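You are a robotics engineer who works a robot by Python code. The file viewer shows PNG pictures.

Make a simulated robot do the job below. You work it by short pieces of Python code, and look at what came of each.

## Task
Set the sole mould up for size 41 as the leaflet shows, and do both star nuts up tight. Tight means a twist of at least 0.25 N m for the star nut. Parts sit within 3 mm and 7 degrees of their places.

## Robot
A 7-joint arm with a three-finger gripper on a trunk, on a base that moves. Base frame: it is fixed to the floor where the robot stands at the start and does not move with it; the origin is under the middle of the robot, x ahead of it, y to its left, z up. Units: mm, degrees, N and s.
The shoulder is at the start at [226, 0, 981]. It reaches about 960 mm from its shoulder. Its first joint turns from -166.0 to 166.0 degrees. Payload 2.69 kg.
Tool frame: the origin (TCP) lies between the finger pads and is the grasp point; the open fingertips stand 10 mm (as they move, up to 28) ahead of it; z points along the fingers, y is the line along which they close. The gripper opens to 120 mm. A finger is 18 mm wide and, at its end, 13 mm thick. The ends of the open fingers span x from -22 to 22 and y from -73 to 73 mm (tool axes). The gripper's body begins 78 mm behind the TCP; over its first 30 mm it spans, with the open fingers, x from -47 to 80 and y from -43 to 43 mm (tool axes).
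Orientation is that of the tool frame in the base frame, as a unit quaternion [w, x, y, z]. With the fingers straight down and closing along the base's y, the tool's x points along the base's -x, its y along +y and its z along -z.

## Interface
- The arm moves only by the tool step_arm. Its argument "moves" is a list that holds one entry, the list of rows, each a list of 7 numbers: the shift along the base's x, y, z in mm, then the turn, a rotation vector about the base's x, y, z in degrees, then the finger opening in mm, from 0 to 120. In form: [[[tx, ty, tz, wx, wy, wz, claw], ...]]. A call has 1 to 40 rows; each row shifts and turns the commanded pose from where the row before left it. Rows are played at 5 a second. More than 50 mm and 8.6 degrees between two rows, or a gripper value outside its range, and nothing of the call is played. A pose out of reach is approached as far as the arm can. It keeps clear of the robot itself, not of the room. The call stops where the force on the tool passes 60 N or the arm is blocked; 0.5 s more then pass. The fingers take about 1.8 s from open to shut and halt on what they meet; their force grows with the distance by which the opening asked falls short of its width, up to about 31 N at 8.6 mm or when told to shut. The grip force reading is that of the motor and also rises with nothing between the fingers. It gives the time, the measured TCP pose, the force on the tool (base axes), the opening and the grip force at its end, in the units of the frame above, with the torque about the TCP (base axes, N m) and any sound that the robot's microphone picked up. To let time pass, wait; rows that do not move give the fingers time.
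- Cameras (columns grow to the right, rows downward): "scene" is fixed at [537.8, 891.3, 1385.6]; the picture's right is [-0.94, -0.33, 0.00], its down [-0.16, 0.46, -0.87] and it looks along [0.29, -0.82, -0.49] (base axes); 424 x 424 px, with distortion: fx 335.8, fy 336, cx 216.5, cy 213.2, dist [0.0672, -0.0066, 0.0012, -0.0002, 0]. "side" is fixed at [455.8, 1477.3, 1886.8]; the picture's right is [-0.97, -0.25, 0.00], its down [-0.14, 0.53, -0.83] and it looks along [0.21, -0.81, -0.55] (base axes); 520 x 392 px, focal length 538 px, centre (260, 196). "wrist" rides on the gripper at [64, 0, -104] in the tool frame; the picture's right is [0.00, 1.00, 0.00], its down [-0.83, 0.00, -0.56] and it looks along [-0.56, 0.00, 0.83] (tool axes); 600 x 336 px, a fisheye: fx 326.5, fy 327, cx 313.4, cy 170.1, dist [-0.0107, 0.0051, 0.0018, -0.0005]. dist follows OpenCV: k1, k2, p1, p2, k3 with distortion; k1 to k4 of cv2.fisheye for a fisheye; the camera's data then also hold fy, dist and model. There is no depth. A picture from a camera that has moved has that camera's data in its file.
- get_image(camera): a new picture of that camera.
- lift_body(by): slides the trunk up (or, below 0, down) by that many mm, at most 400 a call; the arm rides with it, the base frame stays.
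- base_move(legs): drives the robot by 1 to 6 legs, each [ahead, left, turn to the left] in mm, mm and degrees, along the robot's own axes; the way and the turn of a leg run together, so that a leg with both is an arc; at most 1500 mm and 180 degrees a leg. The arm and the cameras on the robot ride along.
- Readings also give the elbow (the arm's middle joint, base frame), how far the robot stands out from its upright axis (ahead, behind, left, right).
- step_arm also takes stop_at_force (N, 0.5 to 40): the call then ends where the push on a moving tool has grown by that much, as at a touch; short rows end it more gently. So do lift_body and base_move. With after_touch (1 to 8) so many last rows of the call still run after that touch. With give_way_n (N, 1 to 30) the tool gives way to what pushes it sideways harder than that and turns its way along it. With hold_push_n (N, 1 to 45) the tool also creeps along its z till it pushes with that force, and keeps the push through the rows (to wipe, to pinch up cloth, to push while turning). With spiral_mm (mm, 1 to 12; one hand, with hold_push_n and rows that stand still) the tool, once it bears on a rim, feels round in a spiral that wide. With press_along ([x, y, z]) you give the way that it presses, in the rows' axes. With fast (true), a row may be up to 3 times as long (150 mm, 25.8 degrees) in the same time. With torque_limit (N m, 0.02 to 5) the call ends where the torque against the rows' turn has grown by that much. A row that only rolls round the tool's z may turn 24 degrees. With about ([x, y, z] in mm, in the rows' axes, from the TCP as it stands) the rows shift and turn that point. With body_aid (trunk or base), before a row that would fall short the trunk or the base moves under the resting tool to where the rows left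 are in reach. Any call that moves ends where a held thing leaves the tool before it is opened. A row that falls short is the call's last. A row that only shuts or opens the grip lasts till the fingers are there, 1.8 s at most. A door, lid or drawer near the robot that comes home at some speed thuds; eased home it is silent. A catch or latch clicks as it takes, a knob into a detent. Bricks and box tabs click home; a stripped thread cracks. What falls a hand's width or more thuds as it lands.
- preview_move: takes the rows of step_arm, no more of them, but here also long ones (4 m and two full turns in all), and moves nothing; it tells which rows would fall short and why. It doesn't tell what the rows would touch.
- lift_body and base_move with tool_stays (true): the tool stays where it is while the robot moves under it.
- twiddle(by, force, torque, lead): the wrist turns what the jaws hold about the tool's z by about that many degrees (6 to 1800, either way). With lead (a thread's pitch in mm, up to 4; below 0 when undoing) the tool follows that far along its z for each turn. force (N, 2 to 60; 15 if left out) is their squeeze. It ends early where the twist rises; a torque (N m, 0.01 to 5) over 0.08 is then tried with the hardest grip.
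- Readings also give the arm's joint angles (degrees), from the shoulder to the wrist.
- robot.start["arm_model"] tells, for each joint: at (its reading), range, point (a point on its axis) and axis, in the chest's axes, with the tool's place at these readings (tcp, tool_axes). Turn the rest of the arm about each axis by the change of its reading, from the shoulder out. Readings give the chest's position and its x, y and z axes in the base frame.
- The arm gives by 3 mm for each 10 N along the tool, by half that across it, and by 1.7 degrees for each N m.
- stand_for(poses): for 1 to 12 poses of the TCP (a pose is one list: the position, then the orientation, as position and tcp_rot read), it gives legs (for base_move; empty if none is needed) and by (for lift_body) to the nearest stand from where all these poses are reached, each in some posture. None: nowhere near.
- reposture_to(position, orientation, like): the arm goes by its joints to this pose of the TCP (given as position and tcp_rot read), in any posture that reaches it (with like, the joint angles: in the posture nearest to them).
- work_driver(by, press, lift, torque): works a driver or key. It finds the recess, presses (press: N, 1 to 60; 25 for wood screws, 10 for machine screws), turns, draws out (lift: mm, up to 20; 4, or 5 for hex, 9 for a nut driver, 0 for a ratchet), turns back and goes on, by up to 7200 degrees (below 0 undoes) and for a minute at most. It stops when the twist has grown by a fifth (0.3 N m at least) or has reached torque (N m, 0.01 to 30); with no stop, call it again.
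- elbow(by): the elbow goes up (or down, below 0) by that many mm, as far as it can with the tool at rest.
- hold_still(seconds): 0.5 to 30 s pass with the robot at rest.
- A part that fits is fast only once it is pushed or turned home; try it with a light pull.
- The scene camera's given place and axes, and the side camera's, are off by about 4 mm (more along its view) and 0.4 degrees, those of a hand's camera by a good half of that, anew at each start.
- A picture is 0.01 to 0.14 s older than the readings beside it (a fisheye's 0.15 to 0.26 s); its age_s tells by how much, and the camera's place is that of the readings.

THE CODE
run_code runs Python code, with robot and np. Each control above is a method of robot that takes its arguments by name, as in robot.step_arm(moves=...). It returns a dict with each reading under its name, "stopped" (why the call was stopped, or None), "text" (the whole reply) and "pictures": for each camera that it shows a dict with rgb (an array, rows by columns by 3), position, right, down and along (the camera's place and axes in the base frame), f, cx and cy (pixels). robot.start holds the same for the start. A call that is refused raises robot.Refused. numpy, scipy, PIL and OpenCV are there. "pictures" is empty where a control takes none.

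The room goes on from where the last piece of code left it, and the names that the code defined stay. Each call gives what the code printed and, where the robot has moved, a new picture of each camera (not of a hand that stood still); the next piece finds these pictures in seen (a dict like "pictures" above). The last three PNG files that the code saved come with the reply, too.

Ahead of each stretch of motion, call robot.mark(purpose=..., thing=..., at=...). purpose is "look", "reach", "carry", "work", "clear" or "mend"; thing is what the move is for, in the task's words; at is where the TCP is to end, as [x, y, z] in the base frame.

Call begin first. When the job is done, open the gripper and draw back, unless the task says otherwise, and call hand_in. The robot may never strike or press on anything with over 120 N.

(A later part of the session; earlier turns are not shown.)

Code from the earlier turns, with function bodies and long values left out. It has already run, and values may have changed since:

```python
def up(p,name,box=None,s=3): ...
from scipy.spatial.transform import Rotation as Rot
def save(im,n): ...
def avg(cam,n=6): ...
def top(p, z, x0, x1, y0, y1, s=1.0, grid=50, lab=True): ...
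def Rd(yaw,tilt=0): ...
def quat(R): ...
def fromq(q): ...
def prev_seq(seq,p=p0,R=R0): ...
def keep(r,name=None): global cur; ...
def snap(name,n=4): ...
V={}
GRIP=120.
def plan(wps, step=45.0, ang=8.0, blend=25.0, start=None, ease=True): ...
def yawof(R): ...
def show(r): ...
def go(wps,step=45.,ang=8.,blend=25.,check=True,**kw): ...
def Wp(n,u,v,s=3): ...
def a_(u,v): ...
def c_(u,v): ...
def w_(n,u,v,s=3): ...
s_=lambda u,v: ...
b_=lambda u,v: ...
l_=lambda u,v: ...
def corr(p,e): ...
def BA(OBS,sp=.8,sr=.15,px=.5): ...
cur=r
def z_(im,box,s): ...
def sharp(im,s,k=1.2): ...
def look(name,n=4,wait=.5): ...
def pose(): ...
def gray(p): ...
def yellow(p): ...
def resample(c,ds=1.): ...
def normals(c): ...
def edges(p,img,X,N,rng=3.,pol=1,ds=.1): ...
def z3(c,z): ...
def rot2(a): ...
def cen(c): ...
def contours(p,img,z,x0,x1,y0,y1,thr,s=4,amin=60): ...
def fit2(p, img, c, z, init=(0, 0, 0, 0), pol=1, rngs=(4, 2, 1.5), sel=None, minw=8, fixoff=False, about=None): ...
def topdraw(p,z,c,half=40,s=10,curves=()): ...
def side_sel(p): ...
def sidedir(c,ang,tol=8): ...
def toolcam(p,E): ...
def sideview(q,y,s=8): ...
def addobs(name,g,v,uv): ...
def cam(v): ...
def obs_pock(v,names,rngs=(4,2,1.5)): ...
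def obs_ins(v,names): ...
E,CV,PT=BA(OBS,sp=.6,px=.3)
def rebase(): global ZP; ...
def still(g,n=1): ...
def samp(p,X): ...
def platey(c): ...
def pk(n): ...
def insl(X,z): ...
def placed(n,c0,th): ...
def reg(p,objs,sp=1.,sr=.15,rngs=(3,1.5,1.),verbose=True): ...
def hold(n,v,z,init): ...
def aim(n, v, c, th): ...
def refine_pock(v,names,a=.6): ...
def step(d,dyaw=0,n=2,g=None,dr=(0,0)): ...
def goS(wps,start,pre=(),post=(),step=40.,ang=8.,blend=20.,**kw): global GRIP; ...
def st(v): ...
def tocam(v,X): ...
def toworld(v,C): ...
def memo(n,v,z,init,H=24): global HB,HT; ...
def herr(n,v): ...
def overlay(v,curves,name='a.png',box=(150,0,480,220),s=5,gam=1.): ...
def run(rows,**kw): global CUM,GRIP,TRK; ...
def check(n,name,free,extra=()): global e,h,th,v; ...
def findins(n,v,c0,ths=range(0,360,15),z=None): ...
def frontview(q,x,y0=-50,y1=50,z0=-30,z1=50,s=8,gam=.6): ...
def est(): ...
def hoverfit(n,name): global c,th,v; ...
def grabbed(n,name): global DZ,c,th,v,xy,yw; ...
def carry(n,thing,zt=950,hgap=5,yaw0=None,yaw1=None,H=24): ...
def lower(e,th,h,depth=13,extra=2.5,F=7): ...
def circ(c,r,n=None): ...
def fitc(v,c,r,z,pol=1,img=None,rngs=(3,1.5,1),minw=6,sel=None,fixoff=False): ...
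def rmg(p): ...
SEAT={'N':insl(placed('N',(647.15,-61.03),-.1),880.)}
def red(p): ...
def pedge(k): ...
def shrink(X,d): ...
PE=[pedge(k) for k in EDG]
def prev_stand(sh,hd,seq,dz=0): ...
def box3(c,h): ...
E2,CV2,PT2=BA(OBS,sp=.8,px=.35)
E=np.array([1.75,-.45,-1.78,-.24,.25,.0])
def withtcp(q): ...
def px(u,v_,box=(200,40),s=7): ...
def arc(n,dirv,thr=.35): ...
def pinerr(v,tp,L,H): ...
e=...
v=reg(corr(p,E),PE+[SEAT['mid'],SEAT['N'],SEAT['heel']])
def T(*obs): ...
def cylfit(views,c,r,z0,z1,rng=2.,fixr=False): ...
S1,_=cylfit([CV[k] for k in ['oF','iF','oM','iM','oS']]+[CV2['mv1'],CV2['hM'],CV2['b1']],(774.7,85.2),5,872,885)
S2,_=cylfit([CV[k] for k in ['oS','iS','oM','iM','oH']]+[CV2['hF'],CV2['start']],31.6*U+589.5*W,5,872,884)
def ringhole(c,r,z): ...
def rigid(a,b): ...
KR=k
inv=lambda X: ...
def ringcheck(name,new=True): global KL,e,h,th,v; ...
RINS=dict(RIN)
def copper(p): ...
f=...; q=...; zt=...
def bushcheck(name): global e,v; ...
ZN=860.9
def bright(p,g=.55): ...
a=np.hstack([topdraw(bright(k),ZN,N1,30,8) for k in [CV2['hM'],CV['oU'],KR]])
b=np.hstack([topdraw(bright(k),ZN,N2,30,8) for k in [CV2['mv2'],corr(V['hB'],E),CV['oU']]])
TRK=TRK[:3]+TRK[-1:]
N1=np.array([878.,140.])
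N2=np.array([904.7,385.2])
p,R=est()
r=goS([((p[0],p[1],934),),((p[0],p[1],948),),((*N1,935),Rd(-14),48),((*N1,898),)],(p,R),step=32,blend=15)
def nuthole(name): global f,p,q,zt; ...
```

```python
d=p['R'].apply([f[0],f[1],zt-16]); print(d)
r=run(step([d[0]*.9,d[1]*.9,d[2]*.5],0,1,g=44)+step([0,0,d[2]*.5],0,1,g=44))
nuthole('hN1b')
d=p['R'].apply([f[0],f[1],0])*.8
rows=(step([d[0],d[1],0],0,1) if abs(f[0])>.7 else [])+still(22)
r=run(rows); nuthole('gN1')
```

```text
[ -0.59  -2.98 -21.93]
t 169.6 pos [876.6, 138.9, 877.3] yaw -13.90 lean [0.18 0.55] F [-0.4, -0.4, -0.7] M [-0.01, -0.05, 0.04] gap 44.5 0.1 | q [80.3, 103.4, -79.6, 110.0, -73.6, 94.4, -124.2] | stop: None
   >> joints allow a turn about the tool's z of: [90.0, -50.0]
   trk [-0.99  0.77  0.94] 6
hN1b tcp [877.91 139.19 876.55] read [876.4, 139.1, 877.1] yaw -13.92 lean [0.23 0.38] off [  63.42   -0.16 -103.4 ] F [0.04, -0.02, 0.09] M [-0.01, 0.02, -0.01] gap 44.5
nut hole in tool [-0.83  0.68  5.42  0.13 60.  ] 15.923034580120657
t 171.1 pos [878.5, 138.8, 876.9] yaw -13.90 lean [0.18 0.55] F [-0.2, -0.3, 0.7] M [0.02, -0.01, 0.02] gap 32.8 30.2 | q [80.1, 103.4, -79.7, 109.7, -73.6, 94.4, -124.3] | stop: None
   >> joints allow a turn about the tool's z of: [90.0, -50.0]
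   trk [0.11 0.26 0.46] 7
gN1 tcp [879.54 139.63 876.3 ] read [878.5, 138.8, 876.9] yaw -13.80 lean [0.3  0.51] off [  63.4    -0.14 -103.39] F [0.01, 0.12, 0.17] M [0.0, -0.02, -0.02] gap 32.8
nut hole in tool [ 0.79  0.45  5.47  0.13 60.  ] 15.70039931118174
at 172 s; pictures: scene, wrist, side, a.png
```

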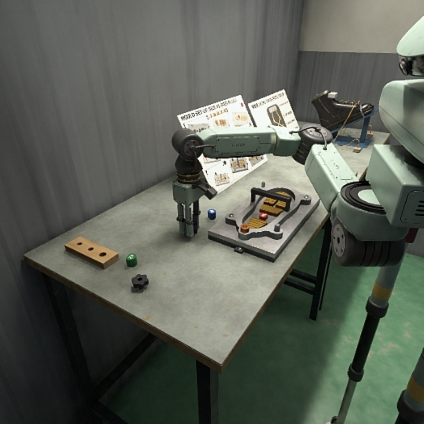

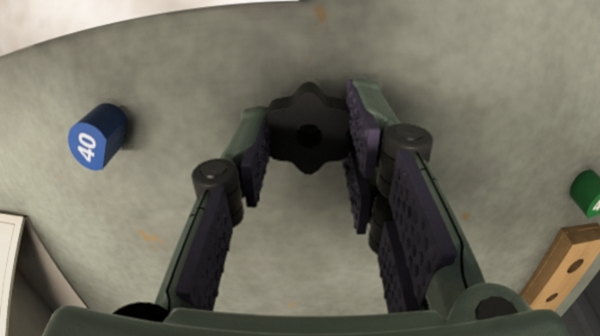

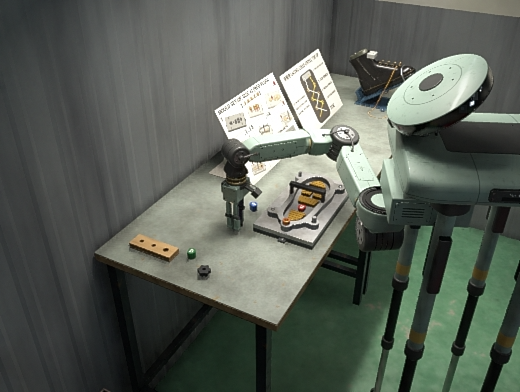

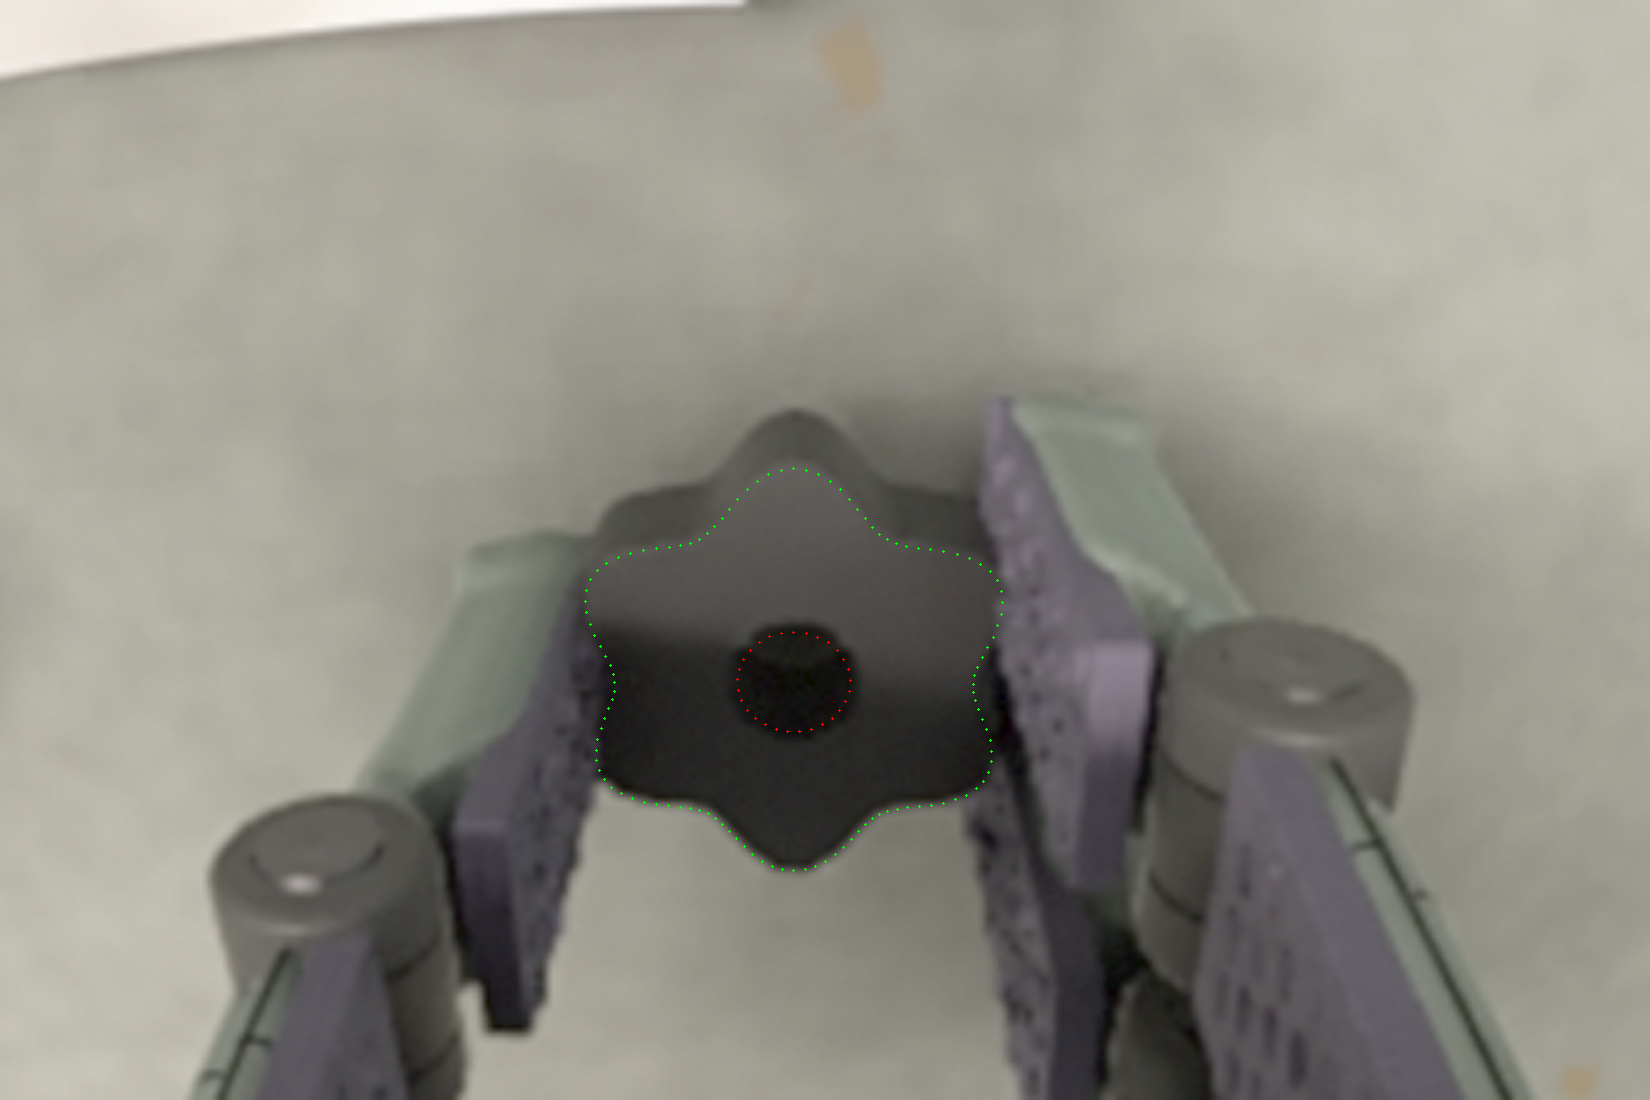

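```python
tp=np.array([f[0],f[1],zt]); g=S1-Rd(18).apply(tp)[:2]
robot.mark(purpose='carry',thing='first star nut to the far stud',at=[float(g[0]),float(g[1]),932])
p,R=est()
r=goS([((p[0],p[1],950),Rd(-10)),((*g,950),Rd(18)),((*g,939),)],(p,R),step=30,blend=25)
def nutcheck(name,S,objs=None,img=True):
    global v,e
    p=look(name); v=reg(corr(p,E),(objs or list(SEAT.values()))+[RINS]+PE); CV[name]=v
    b=v['tcp']+v['R'].apply([tp[0],tp[1],tp[2]+21.5]); e=b[:2]-S; print('err',e,'nut bottom z',b[2])
    if img: overlay(v,[z3(circ(S,4.9),895.4),RINS['X'],np.vstack([o['X'] for o in SEAT.values()]),v['tcp']+v['R'].apply(z3(circ(tp,5.4),tp[2]))],box=(0,0,600,336),s=3,gam=.7)
if r: nutcheck('oN1',S1)
```

```text
t 173.6 pos [773.9, 83.8, 938.4] yaw 18.06 lean [-0.27 -0.51] F [0.8, 0.8, -1.0] M [0.0, -0.03, 0.04] gap 32.8 30.5 | q [98.1, 104.0, -66.3, 120.3, -65.8, 102.9, -159.9] | stop: None
   >> joints allow a turn about the tool's z of: [40.0, -10.0]
   trk [-1.46 -0.91 -0.52] 8
oN1 tcp [774.3   82.88 938.83] read [774.2, 83.8, 938.6] yaw 17.85 lean [-0.17 -0.61] off [  63.41   -0.16 -103.4 ] F [0.11, -0.06, -0.42] M [-0.01, 0.04, -0.01] gap 32.8
reg [-0.29  0.23  0.03 -0.04 -0.03 -0.03  0.1  -0.15 -0.02] sd [0.41 0.43 0.6  0.13 0.12 0.07] med 0.27 [0, 0, 49, 0, 0, 48, 0, 39, 0, 88] -> tcp [774.67  82.64 938.98] yaw 17.86 lean [-0.12 -0.64]
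err [-0.97 -2.62] nut bottom z 901.7782391850939
at 174 s; pictures: scene, wrist, side, a.png
```

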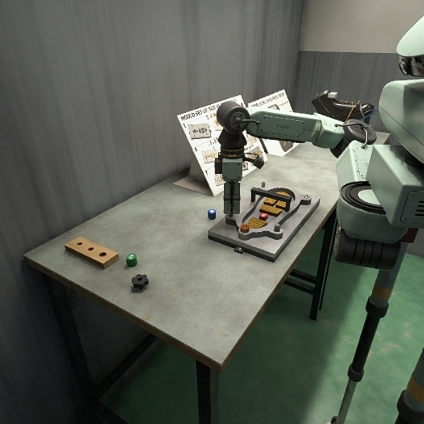

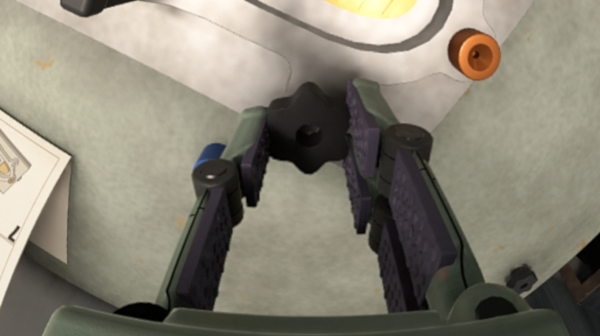

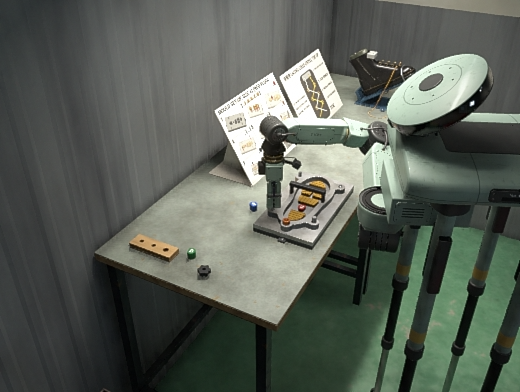

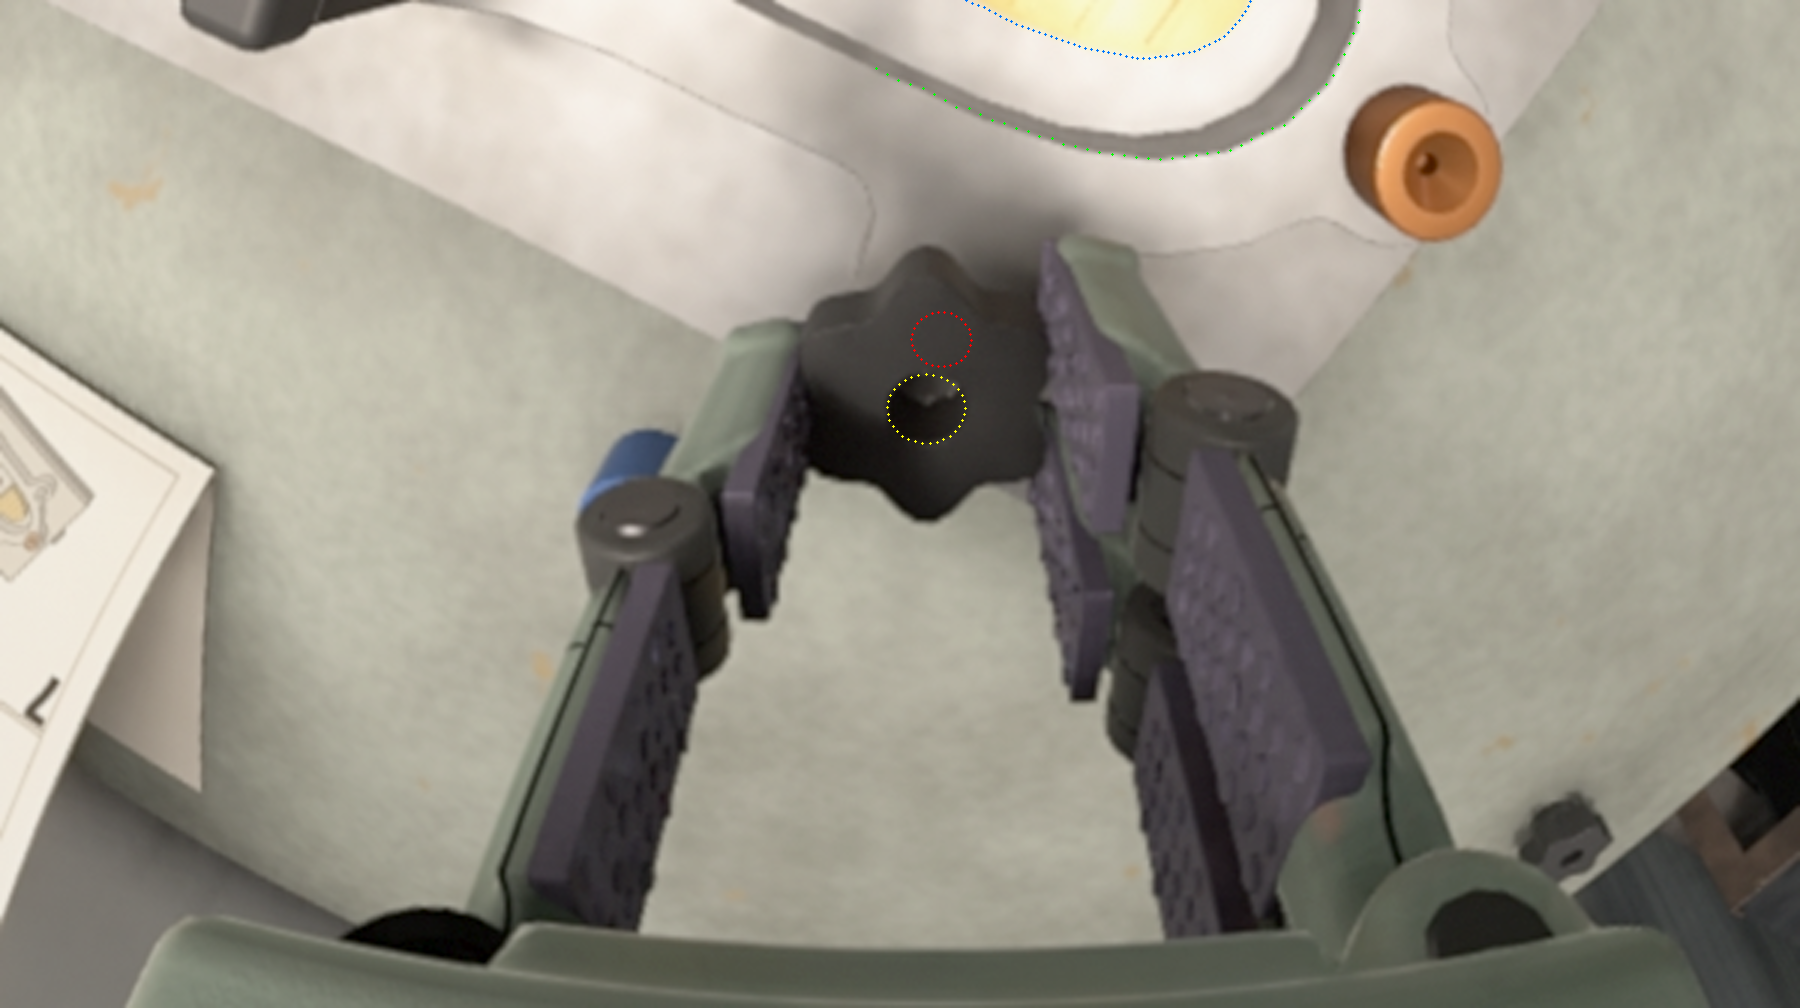

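```python
r=run(step([.75,1.9,-2],0,1,dr=(.5,-.12))+step([0,0,-12],0,6),stop_at_force=4); nutcheck('tN1',S1)
```

```text
t 175.7 pos [776.5, 85.1, 933.3] yaw 17.95 lean [-0.13  0.1 ] F [-3.5, -1.2, 0.4] M [0.0, 0.08, -0.01] gap 32.8 30.6 | q [97.9, 103.3, -66.9, 120.7, -66.2, 102.3, -159.5] | stop: stopped in row 5: the force on the tool changed by as much as was asked; the commanded pose now lies on the row's line, as far along as the tool got
   >> joints allow a turn about the tool's z of: [50.0, -10.0]
   >> stopped in row 5: the force on the tool changed by as much as was asked; the commanded pose now lies on the row's line, as far along as the tool got
   trk [0. 0. 0.] 1
tN1 tcp [776.14  85.04 932.49] read [776.5, 85.1, 933.3] yaw 17.79 lean [-0.11 -0.05] off [  63.41   -0.16 -103.38] F [-3.38, -1.21, -0.12] M [0.04, 0.08, -0.03] gap 32.8
reg [-0.14 -0.39 -0.19 -0.   -0.02  0.01  0.12 -0.14  0.01] sd [0.41 0.42 0.59 0.13 0.12 0.07] med 0.29 [0, 0, 44, 0, 0, 47, 0, 35, 0, 99] -> tcp [775.8   84.72 932.44] yaw 17.76 lean [-0.1  -0.06]
err [ 0.16 -0.16] nut bottom z 895.2364193280181
at 176 s; pictures: scene, wrist, side, a.png
```

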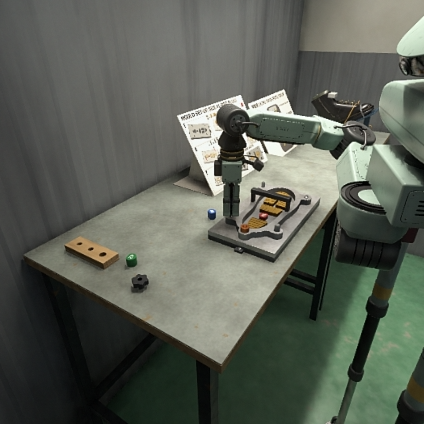

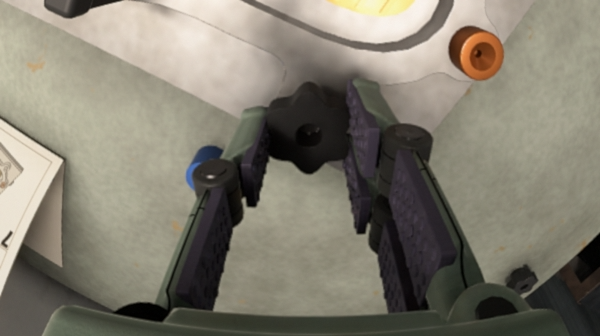

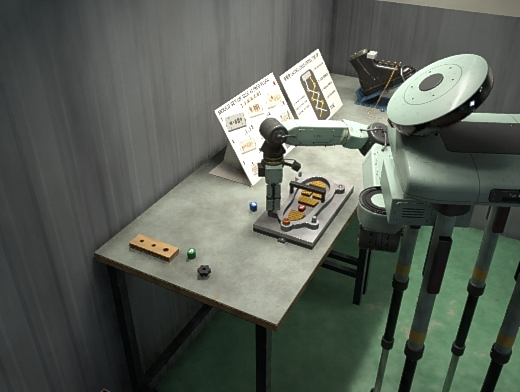

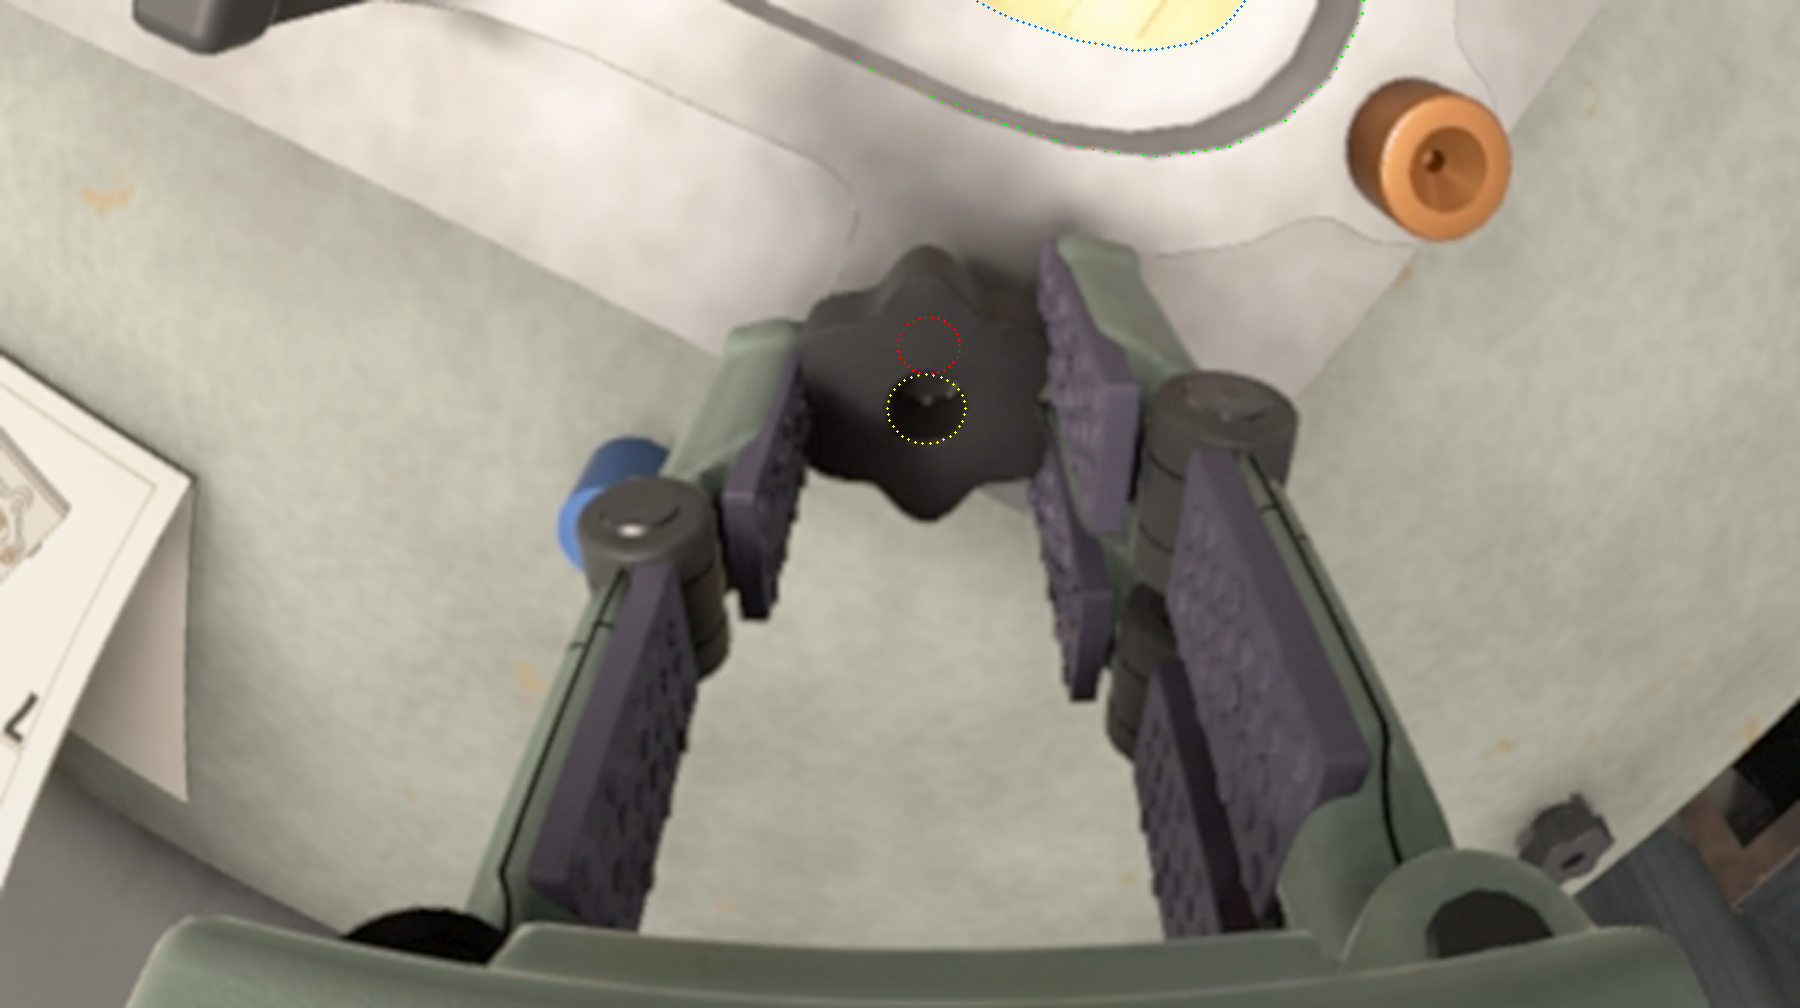

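```python
robot.mark(purpose='work',thing='screw the first star nut down',at=[775,85,926])
ab=[float(x) for x in v['R'].apply([tp[0],tp[1],0])]; z0=v['tcp'][2]
def roll(deg,dz=0,g=None,per=20):
    n=int(np.ceil(abs(deg)/per)); return step([0,0,dz],deg,n,g)
try:
    r=run(step([-.5,-.2,-.8],0,1)+roll(-300),about=ab,hold_push_n=4,torque_limit=.3)
    nutcheck('s1N1',S1); print('sank',z0-v['tcp'][2])
except robot.Refused as ex: print('refused',ex)
```

```text
t 180.1 pos [772.4, 85.7, 931.4] yaw -178.97 lean [-0.11 -0.12] F [-1.5, -1.7, 2.3] M [-0.08, -0.01, 0.01] gap 32.8 30.5 | q [102.6, 114.1, -71.9, 121.2, -60.3, 91.9, 32.2] | stop: stopped in row 13: the arm was blocked (upper arm on the robot's body); the commanded pose is now the measured one
   >> joints allow a turn about the tool's z of: [0.0, -210.0]
   >> the upper arm leant on something, up to 70 N
   >> hardest press of base, trunk or arm so far: 69 N
   >> stops so far: 1
   >> stopped in row 13: the arm was blocked (upper arm on the robot's body); the commanded pose is now the measured one
   trk [0. 0. 0.] 1
s1N1 tcp [773.53  84.42 931.17] read [772.4, 85.7, 931.4] yaw -179.16 lean [-0.13 -0.06] off [  63.43   -0.14 -103.38] F [-0.3, -1.53, 1.27] M [-0.02, -0.03, -0.02] gap 32.8
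reg [-0.37  0.14 -0.43 -0.08 -0.11 -0.15 -0.25  0.19  0.27] sd [0.28 0.29 0.28 0.08 0.07 0.04] med 0.2 [3, 50, 174, 57, 132, 144, 8, 63, 29, 87] -> tcp [773.49  85.04 931.71] yaw -179.10 lean [-0.22  0.11]
err [-0.53 -0.36] nut bottom z 894.5035200456456
sank 0.727873042854867
at 181 s; hardest press of base, trunk or arm so far: 69 N; pictures: scene, wrist, side, a.png
```

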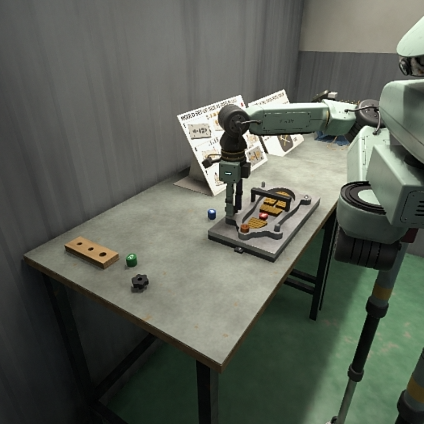

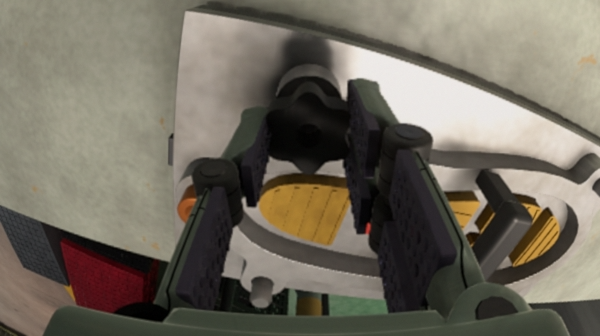

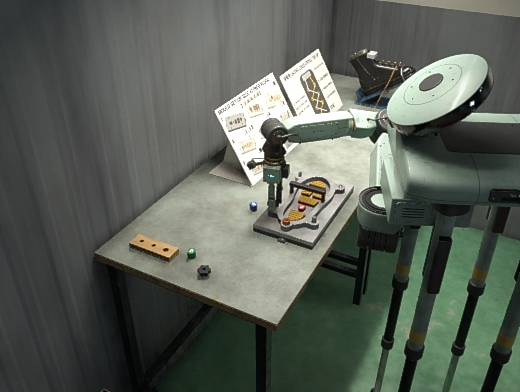

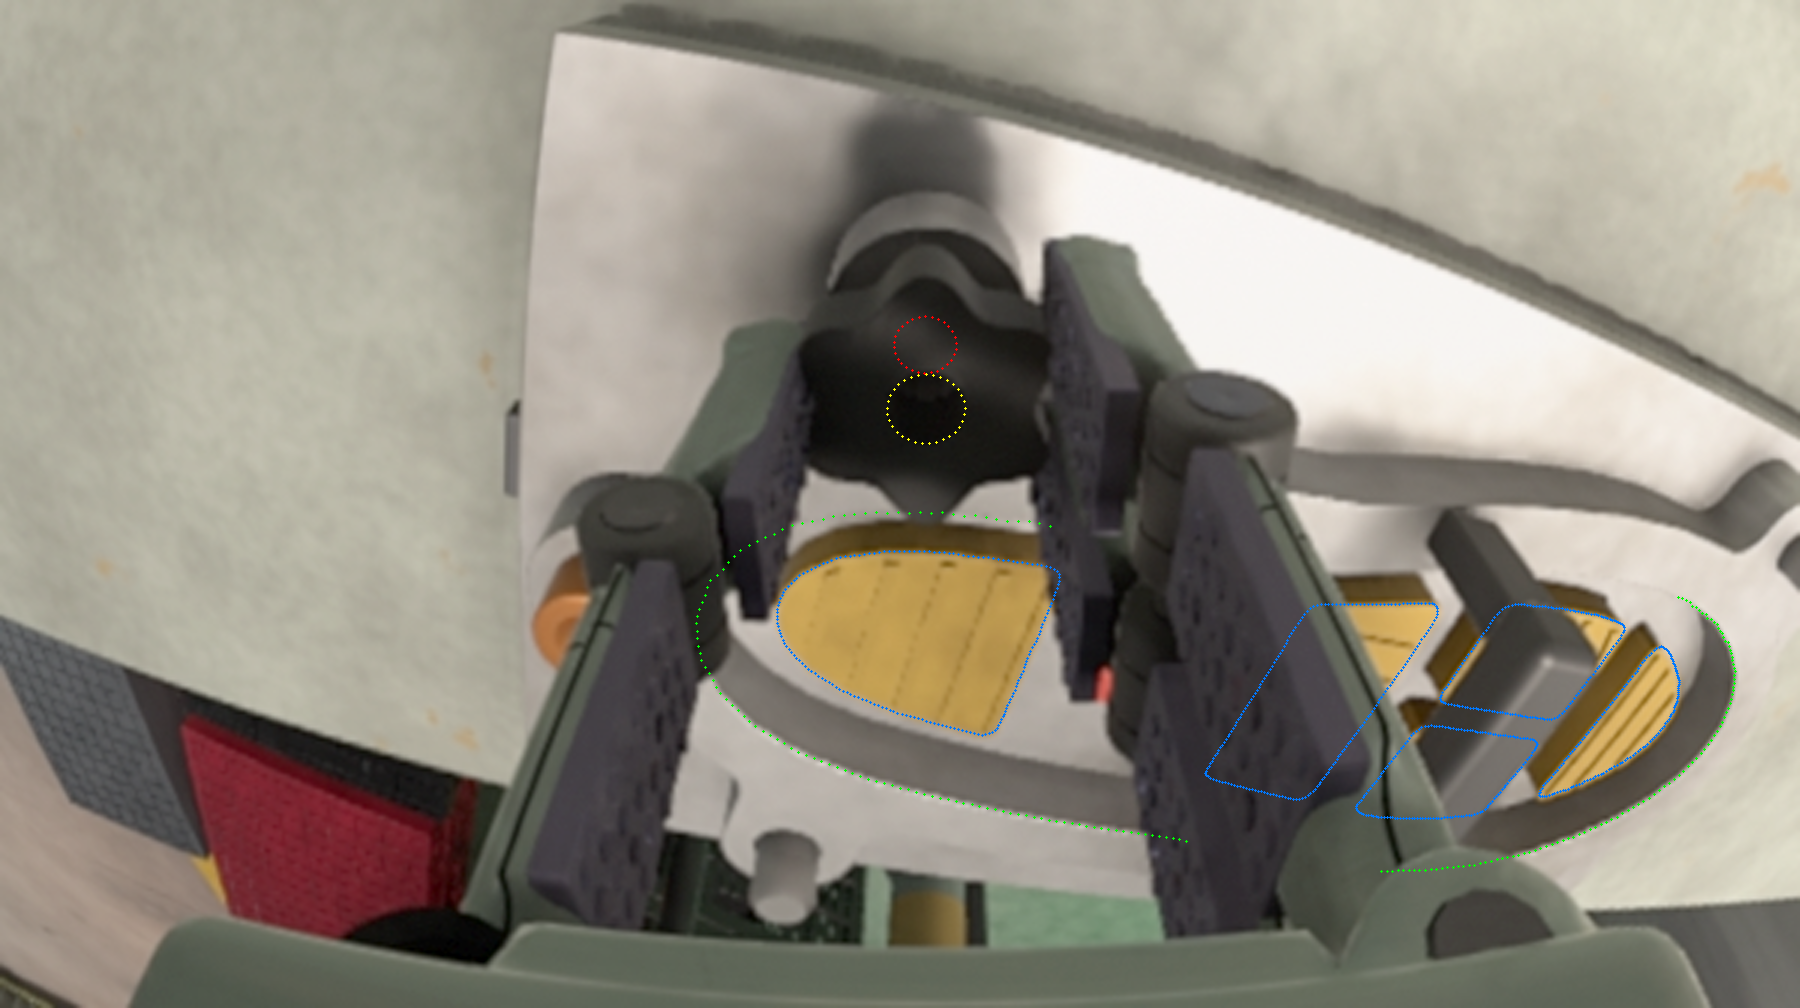

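```python
import inspect
print(cur['text'])
print([k for k in cur.keys()])
from PIL import Image
for c in ['wrist','scene','side']:
    v_=robot.get_image(camera=c)
    im=Image.fromarray(v_['pictures'][c]['rgb']); im=im.resize((im.width*2,im.height*2),Image.LANCZOS); im.save(f'/tmp/n_{c}.png' if False else f'n_{c}.png')
print(v_['text'])
```

```text
t: 180.6
position: [772.4, 85.7, 931.4]
tcp_rot: [0.001, 1.0, 0.009, -0.001]
contact_force: [-0.3, 0.1, 0.2]
mean force: [-0.3, -1.53, 1.27]
wrist_torque: [-0.02, -0.03, -0.02]
finger_gap: 32.8
finger_force: 30.8
joint angles: [102.6, 114.1, -72.0, 121.2, -60.3, 91.9, 32.2]
elbow: [456.3, -88.0, 1137.3]
the upper arm leant on something, up to 54 N
trunk travel left (down, up): [-558.0, 55.0]
robot x, y, heading: [215.5, 201.5, 10.1]
stands out: [618.0, 306.0, 306.0, 400.0]
chest position: [338.8, 221.9, 981.5]
chest axes: [[0.984, 0.1781, 0.0001], [-0.1781, 0.984, 0.0], [-0.0001, -0.0001, 1.0]]
hardest press of base, trunk or arm so far: 69 N
stops so far: 1
['stopped', 'text', 't', 'position', 'tcp_rot', 'contact_force', 'mean force', 'wrist_torque', 'finger_gap', 'finger_force', 'joint angles', 'elbow', 'the upper arm leant on something, up to 54 N', 'trunk travel left (down, up)', 'robot x, y, heading', 'stands out', 'chest position', 'chest axes', 'hardest press of base, trunk or arm so far', 'stops so far', 'pictures']
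taken
at 181 s; hardest press of base, trunk or arm so far: 69 N; pictures: n_wrist.png, n_scene.png, n_side.png
```

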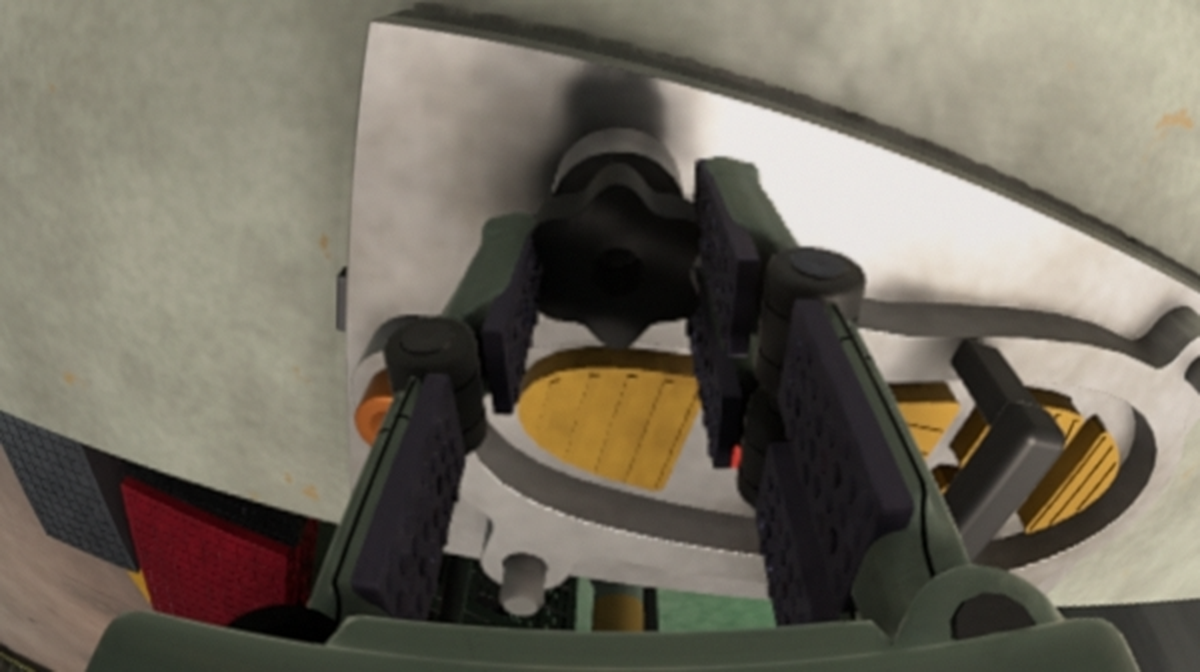

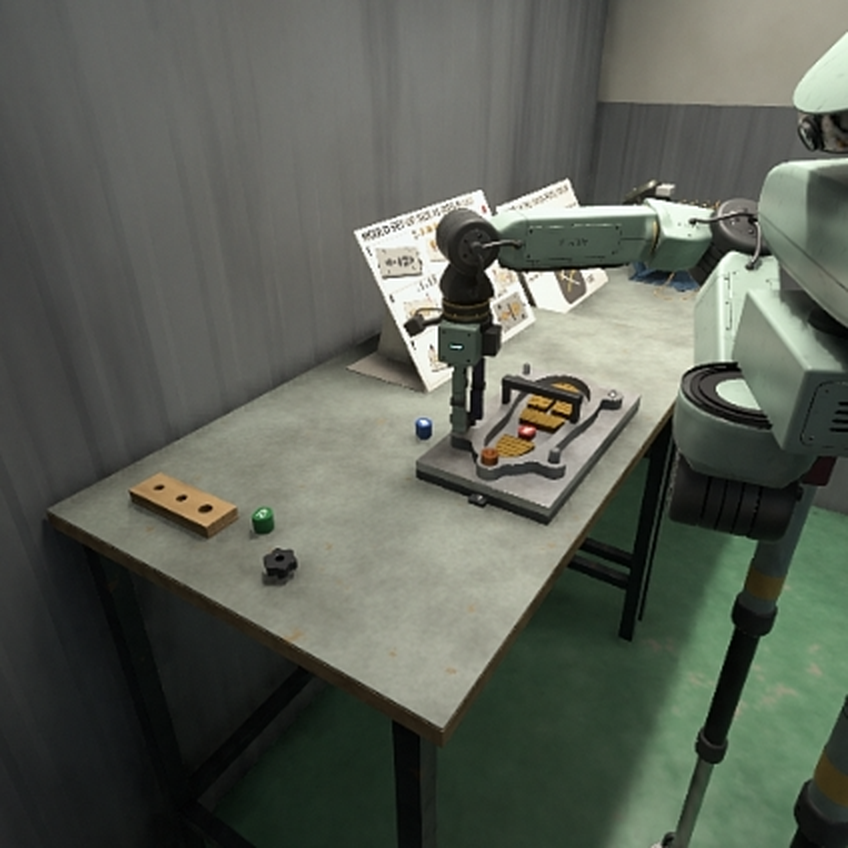

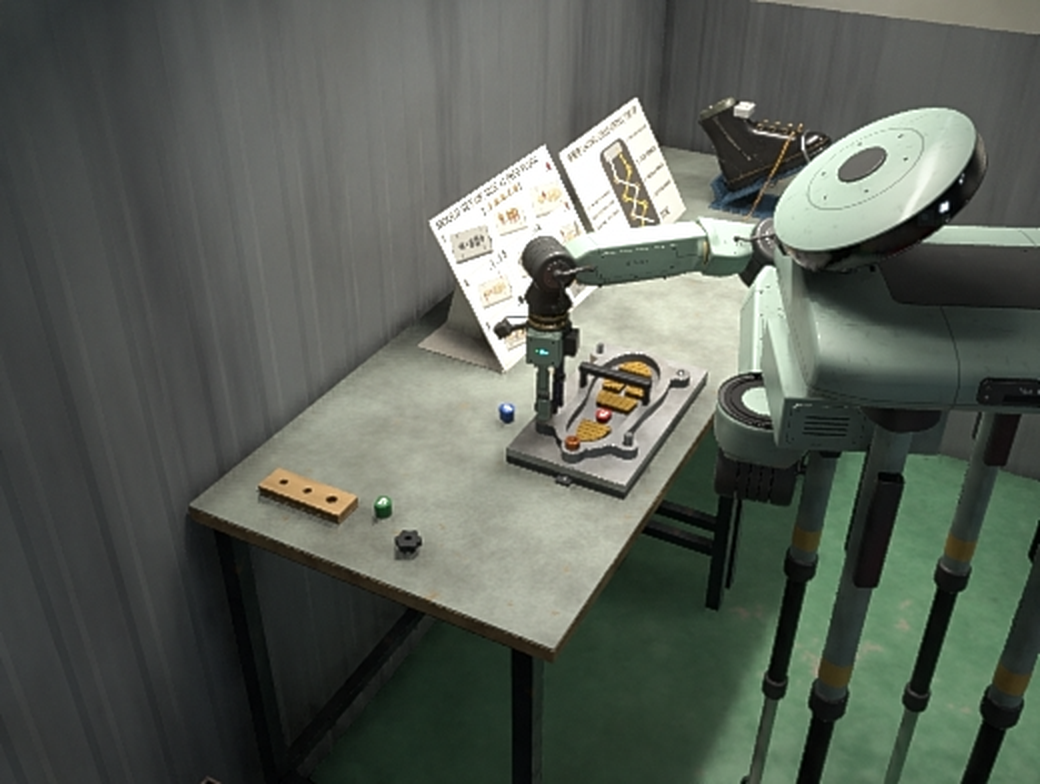

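```python
print(tp, GRIP, [ (o['X'].mean(0).round(1)) for o in PE][:12])
am=robot.start['arm_model']; print(am)
for b,h in [((115,165),-25),((110,150),-20),((125,180),-28)]:
    b=np.array(b,float); sh=b+226*np.array([np.cos(np.radians(h)),np.sin(np.radians(h))])
    print(b,h,sh.round(),'crate',.39*(462-b[0])+.92*(458-b[1]),'table',528-(.974*b[0]-.225*b[1]),'crate2',np.hypot(b[0]+270,b[1]-490))
    for n_,P in [('S1',S1),('N2',N2),('S2',S2)]:
        d=np.array(P)[:2]-sh; print('   ',n_,np.hypot(*d).round(),(np.degrees(np.arctan2(d[1],d[0]))-h).round())
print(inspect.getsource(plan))
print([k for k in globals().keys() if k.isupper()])
```

```text
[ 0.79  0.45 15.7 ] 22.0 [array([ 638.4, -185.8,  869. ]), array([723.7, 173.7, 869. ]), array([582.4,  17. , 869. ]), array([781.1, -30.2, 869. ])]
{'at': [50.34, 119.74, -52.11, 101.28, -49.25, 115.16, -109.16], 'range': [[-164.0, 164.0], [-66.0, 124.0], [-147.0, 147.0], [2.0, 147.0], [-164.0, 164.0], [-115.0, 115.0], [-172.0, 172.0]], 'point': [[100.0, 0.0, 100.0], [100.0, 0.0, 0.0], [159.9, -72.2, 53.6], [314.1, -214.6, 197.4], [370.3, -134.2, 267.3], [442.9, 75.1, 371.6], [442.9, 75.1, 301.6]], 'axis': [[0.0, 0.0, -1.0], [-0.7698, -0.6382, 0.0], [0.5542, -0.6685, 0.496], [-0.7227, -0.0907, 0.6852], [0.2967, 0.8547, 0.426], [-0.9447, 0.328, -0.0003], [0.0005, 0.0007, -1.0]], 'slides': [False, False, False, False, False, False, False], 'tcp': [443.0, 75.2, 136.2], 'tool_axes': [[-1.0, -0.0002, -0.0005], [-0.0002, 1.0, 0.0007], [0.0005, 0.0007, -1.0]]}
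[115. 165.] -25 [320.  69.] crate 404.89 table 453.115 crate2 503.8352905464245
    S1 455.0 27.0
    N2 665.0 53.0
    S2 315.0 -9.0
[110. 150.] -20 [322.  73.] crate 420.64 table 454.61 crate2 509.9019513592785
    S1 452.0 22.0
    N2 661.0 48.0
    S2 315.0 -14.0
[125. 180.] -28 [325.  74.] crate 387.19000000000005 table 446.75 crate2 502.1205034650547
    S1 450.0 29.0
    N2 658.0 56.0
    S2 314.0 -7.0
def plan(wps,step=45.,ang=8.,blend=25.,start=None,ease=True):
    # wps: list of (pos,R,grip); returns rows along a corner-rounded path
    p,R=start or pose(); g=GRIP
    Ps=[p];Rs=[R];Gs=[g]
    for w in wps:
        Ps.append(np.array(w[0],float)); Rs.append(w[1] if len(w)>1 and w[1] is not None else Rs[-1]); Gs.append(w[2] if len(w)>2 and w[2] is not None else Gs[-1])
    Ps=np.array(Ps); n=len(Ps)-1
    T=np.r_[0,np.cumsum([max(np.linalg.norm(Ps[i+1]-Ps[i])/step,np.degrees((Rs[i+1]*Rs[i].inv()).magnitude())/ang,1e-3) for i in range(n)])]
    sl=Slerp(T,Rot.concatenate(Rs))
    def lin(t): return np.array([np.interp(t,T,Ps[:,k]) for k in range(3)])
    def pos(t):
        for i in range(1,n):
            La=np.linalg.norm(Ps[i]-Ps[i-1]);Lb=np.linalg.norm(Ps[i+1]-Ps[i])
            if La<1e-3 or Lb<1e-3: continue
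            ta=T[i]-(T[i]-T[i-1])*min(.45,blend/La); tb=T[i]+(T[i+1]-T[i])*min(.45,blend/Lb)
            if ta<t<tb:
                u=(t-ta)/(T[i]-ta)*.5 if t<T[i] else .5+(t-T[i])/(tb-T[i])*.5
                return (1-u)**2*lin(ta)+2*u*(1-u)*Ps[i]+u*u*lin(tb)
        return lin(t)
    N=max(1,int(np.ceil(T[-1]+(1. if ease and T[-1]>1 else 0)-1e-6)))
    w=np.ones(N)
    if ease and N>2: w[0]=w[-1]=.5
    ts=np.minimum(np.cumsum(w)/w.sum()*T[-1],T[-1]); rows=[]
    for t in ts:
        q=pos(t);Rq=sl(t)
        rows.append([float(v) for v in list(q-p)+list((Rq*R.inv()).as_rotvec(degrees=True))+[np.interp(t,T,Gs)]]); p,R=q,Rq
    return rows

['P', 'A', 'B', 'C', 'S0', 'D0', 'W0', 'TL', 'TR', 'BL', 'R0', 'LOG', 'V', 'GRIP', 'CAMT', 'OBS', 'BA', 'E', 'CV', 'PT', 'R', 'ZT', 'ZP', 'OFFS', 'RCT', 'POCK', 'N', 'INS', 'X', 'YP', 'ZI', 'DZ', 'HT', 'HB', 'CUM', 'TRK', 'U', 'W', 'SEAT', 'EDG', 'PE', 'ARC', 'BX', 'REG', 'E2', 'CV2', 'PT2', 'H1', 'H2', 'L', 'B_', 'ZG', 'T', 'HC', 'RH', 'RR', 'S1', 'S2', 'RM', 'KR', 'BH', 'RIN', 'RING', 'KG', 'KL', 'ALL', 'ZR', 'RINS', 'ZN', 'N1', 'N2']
at 181 s; hardest press of base, trunk or arm so far: 69 N; pictures: none, as the robot has not moved
```

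```python
robot.mark(purpose='mend',thing='first star nut (a roomier stand to turn it from)',at=[773.5,85.0,931.5])
r=run(still(56,1))
h0=10.1; b0=np.array([215.5,201.5]); b1=np.array([115.,160.]); turn=-33.
d=Rot.from_euler('z',-(h0+turn/2),degrees=True).apply(np.r_[b1-b0,0])[:2]
print(d)
r=keep(robot.base_move(legs=[[float(d[0]),float(d[1]),turn]],tool_stays=True,stop_at_force=6)); show(r); print(r['robot x, y, heading'],r['elbow'])
TRK=[]
nutcheck('n1_b',S1)
```

```text
t 181.3 pos [772.4, 86.0, 931.1] yaw -178.97 lean [-0.23 -0.  ] F [-0.7, 0.6, -0.4] M [-0.03, -0.02, 0.02] gap 55.8 0.1 | q [102.7, 114.1, -72.0, 121.2, -60.2, 91.9, 32.1] | stop: None
   >> mean force: [0.17, -0.08, 0.32]
   >> joints allow a turn about the tool's z of: [0.0, -210.0]
   >> the upper arm leant on something, up to 53 N
   >> hardest press of base, trunk or arm so far: 69 N
   >> stops so far: 1
   trk [ 0.    0.15 -0.15] 2
[-95.25 -52.44]
t 181.9 pos [771.9, 85.5, 931.3] yaw -179.31 lean [-0.12  0.11] F [-0.4, -0.7, 0.6] M [0.0, -0.02, 0.01] gap 55.8 0.1 | q [102.2, 114.1, -72.0, 121.2, -60.1, 91.7, 32.6] | stop: None
   >> the upper arm leant on something, up to 57 N
   >> hardest press of base, trunk or arm so far: 69 N
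   >> stops so far: 1
   >> cut short: leg 1
[211.0, 199.9, 9.9] [454.5, -88.6, 1138.4]
n1_b tcp [772.93  85.7  931.69] read [772.3, 86.2, 930.9] yaw -179.34 lean [-0.07  0.3 ] off [  63.44   -0.13 -103.39] F [0.11, 0.12, 0.3] M [0.01, -0.01, 0.0] gap 55.8
reg [ 0.11 -0.38  0.09 -0.01 -0.1  -0.04 -0.1   0.17  0.29] sd [0.31 0.29 0.32 0.08 0.08 0.04] med 0.21 [0, 17, 183, 57, 146, 165, 5, 29, 40, 77] -> tcp [773.18  85.81 931.41] yaw -179.37 lean [-0.08  0.41]
err [-0.76  0.6 ] nut bottom z 894.2082458561142
at 182 s; hardest press of base, trunk or arm so far: 69 N; pictures: scene, wrist, side, a.png
```

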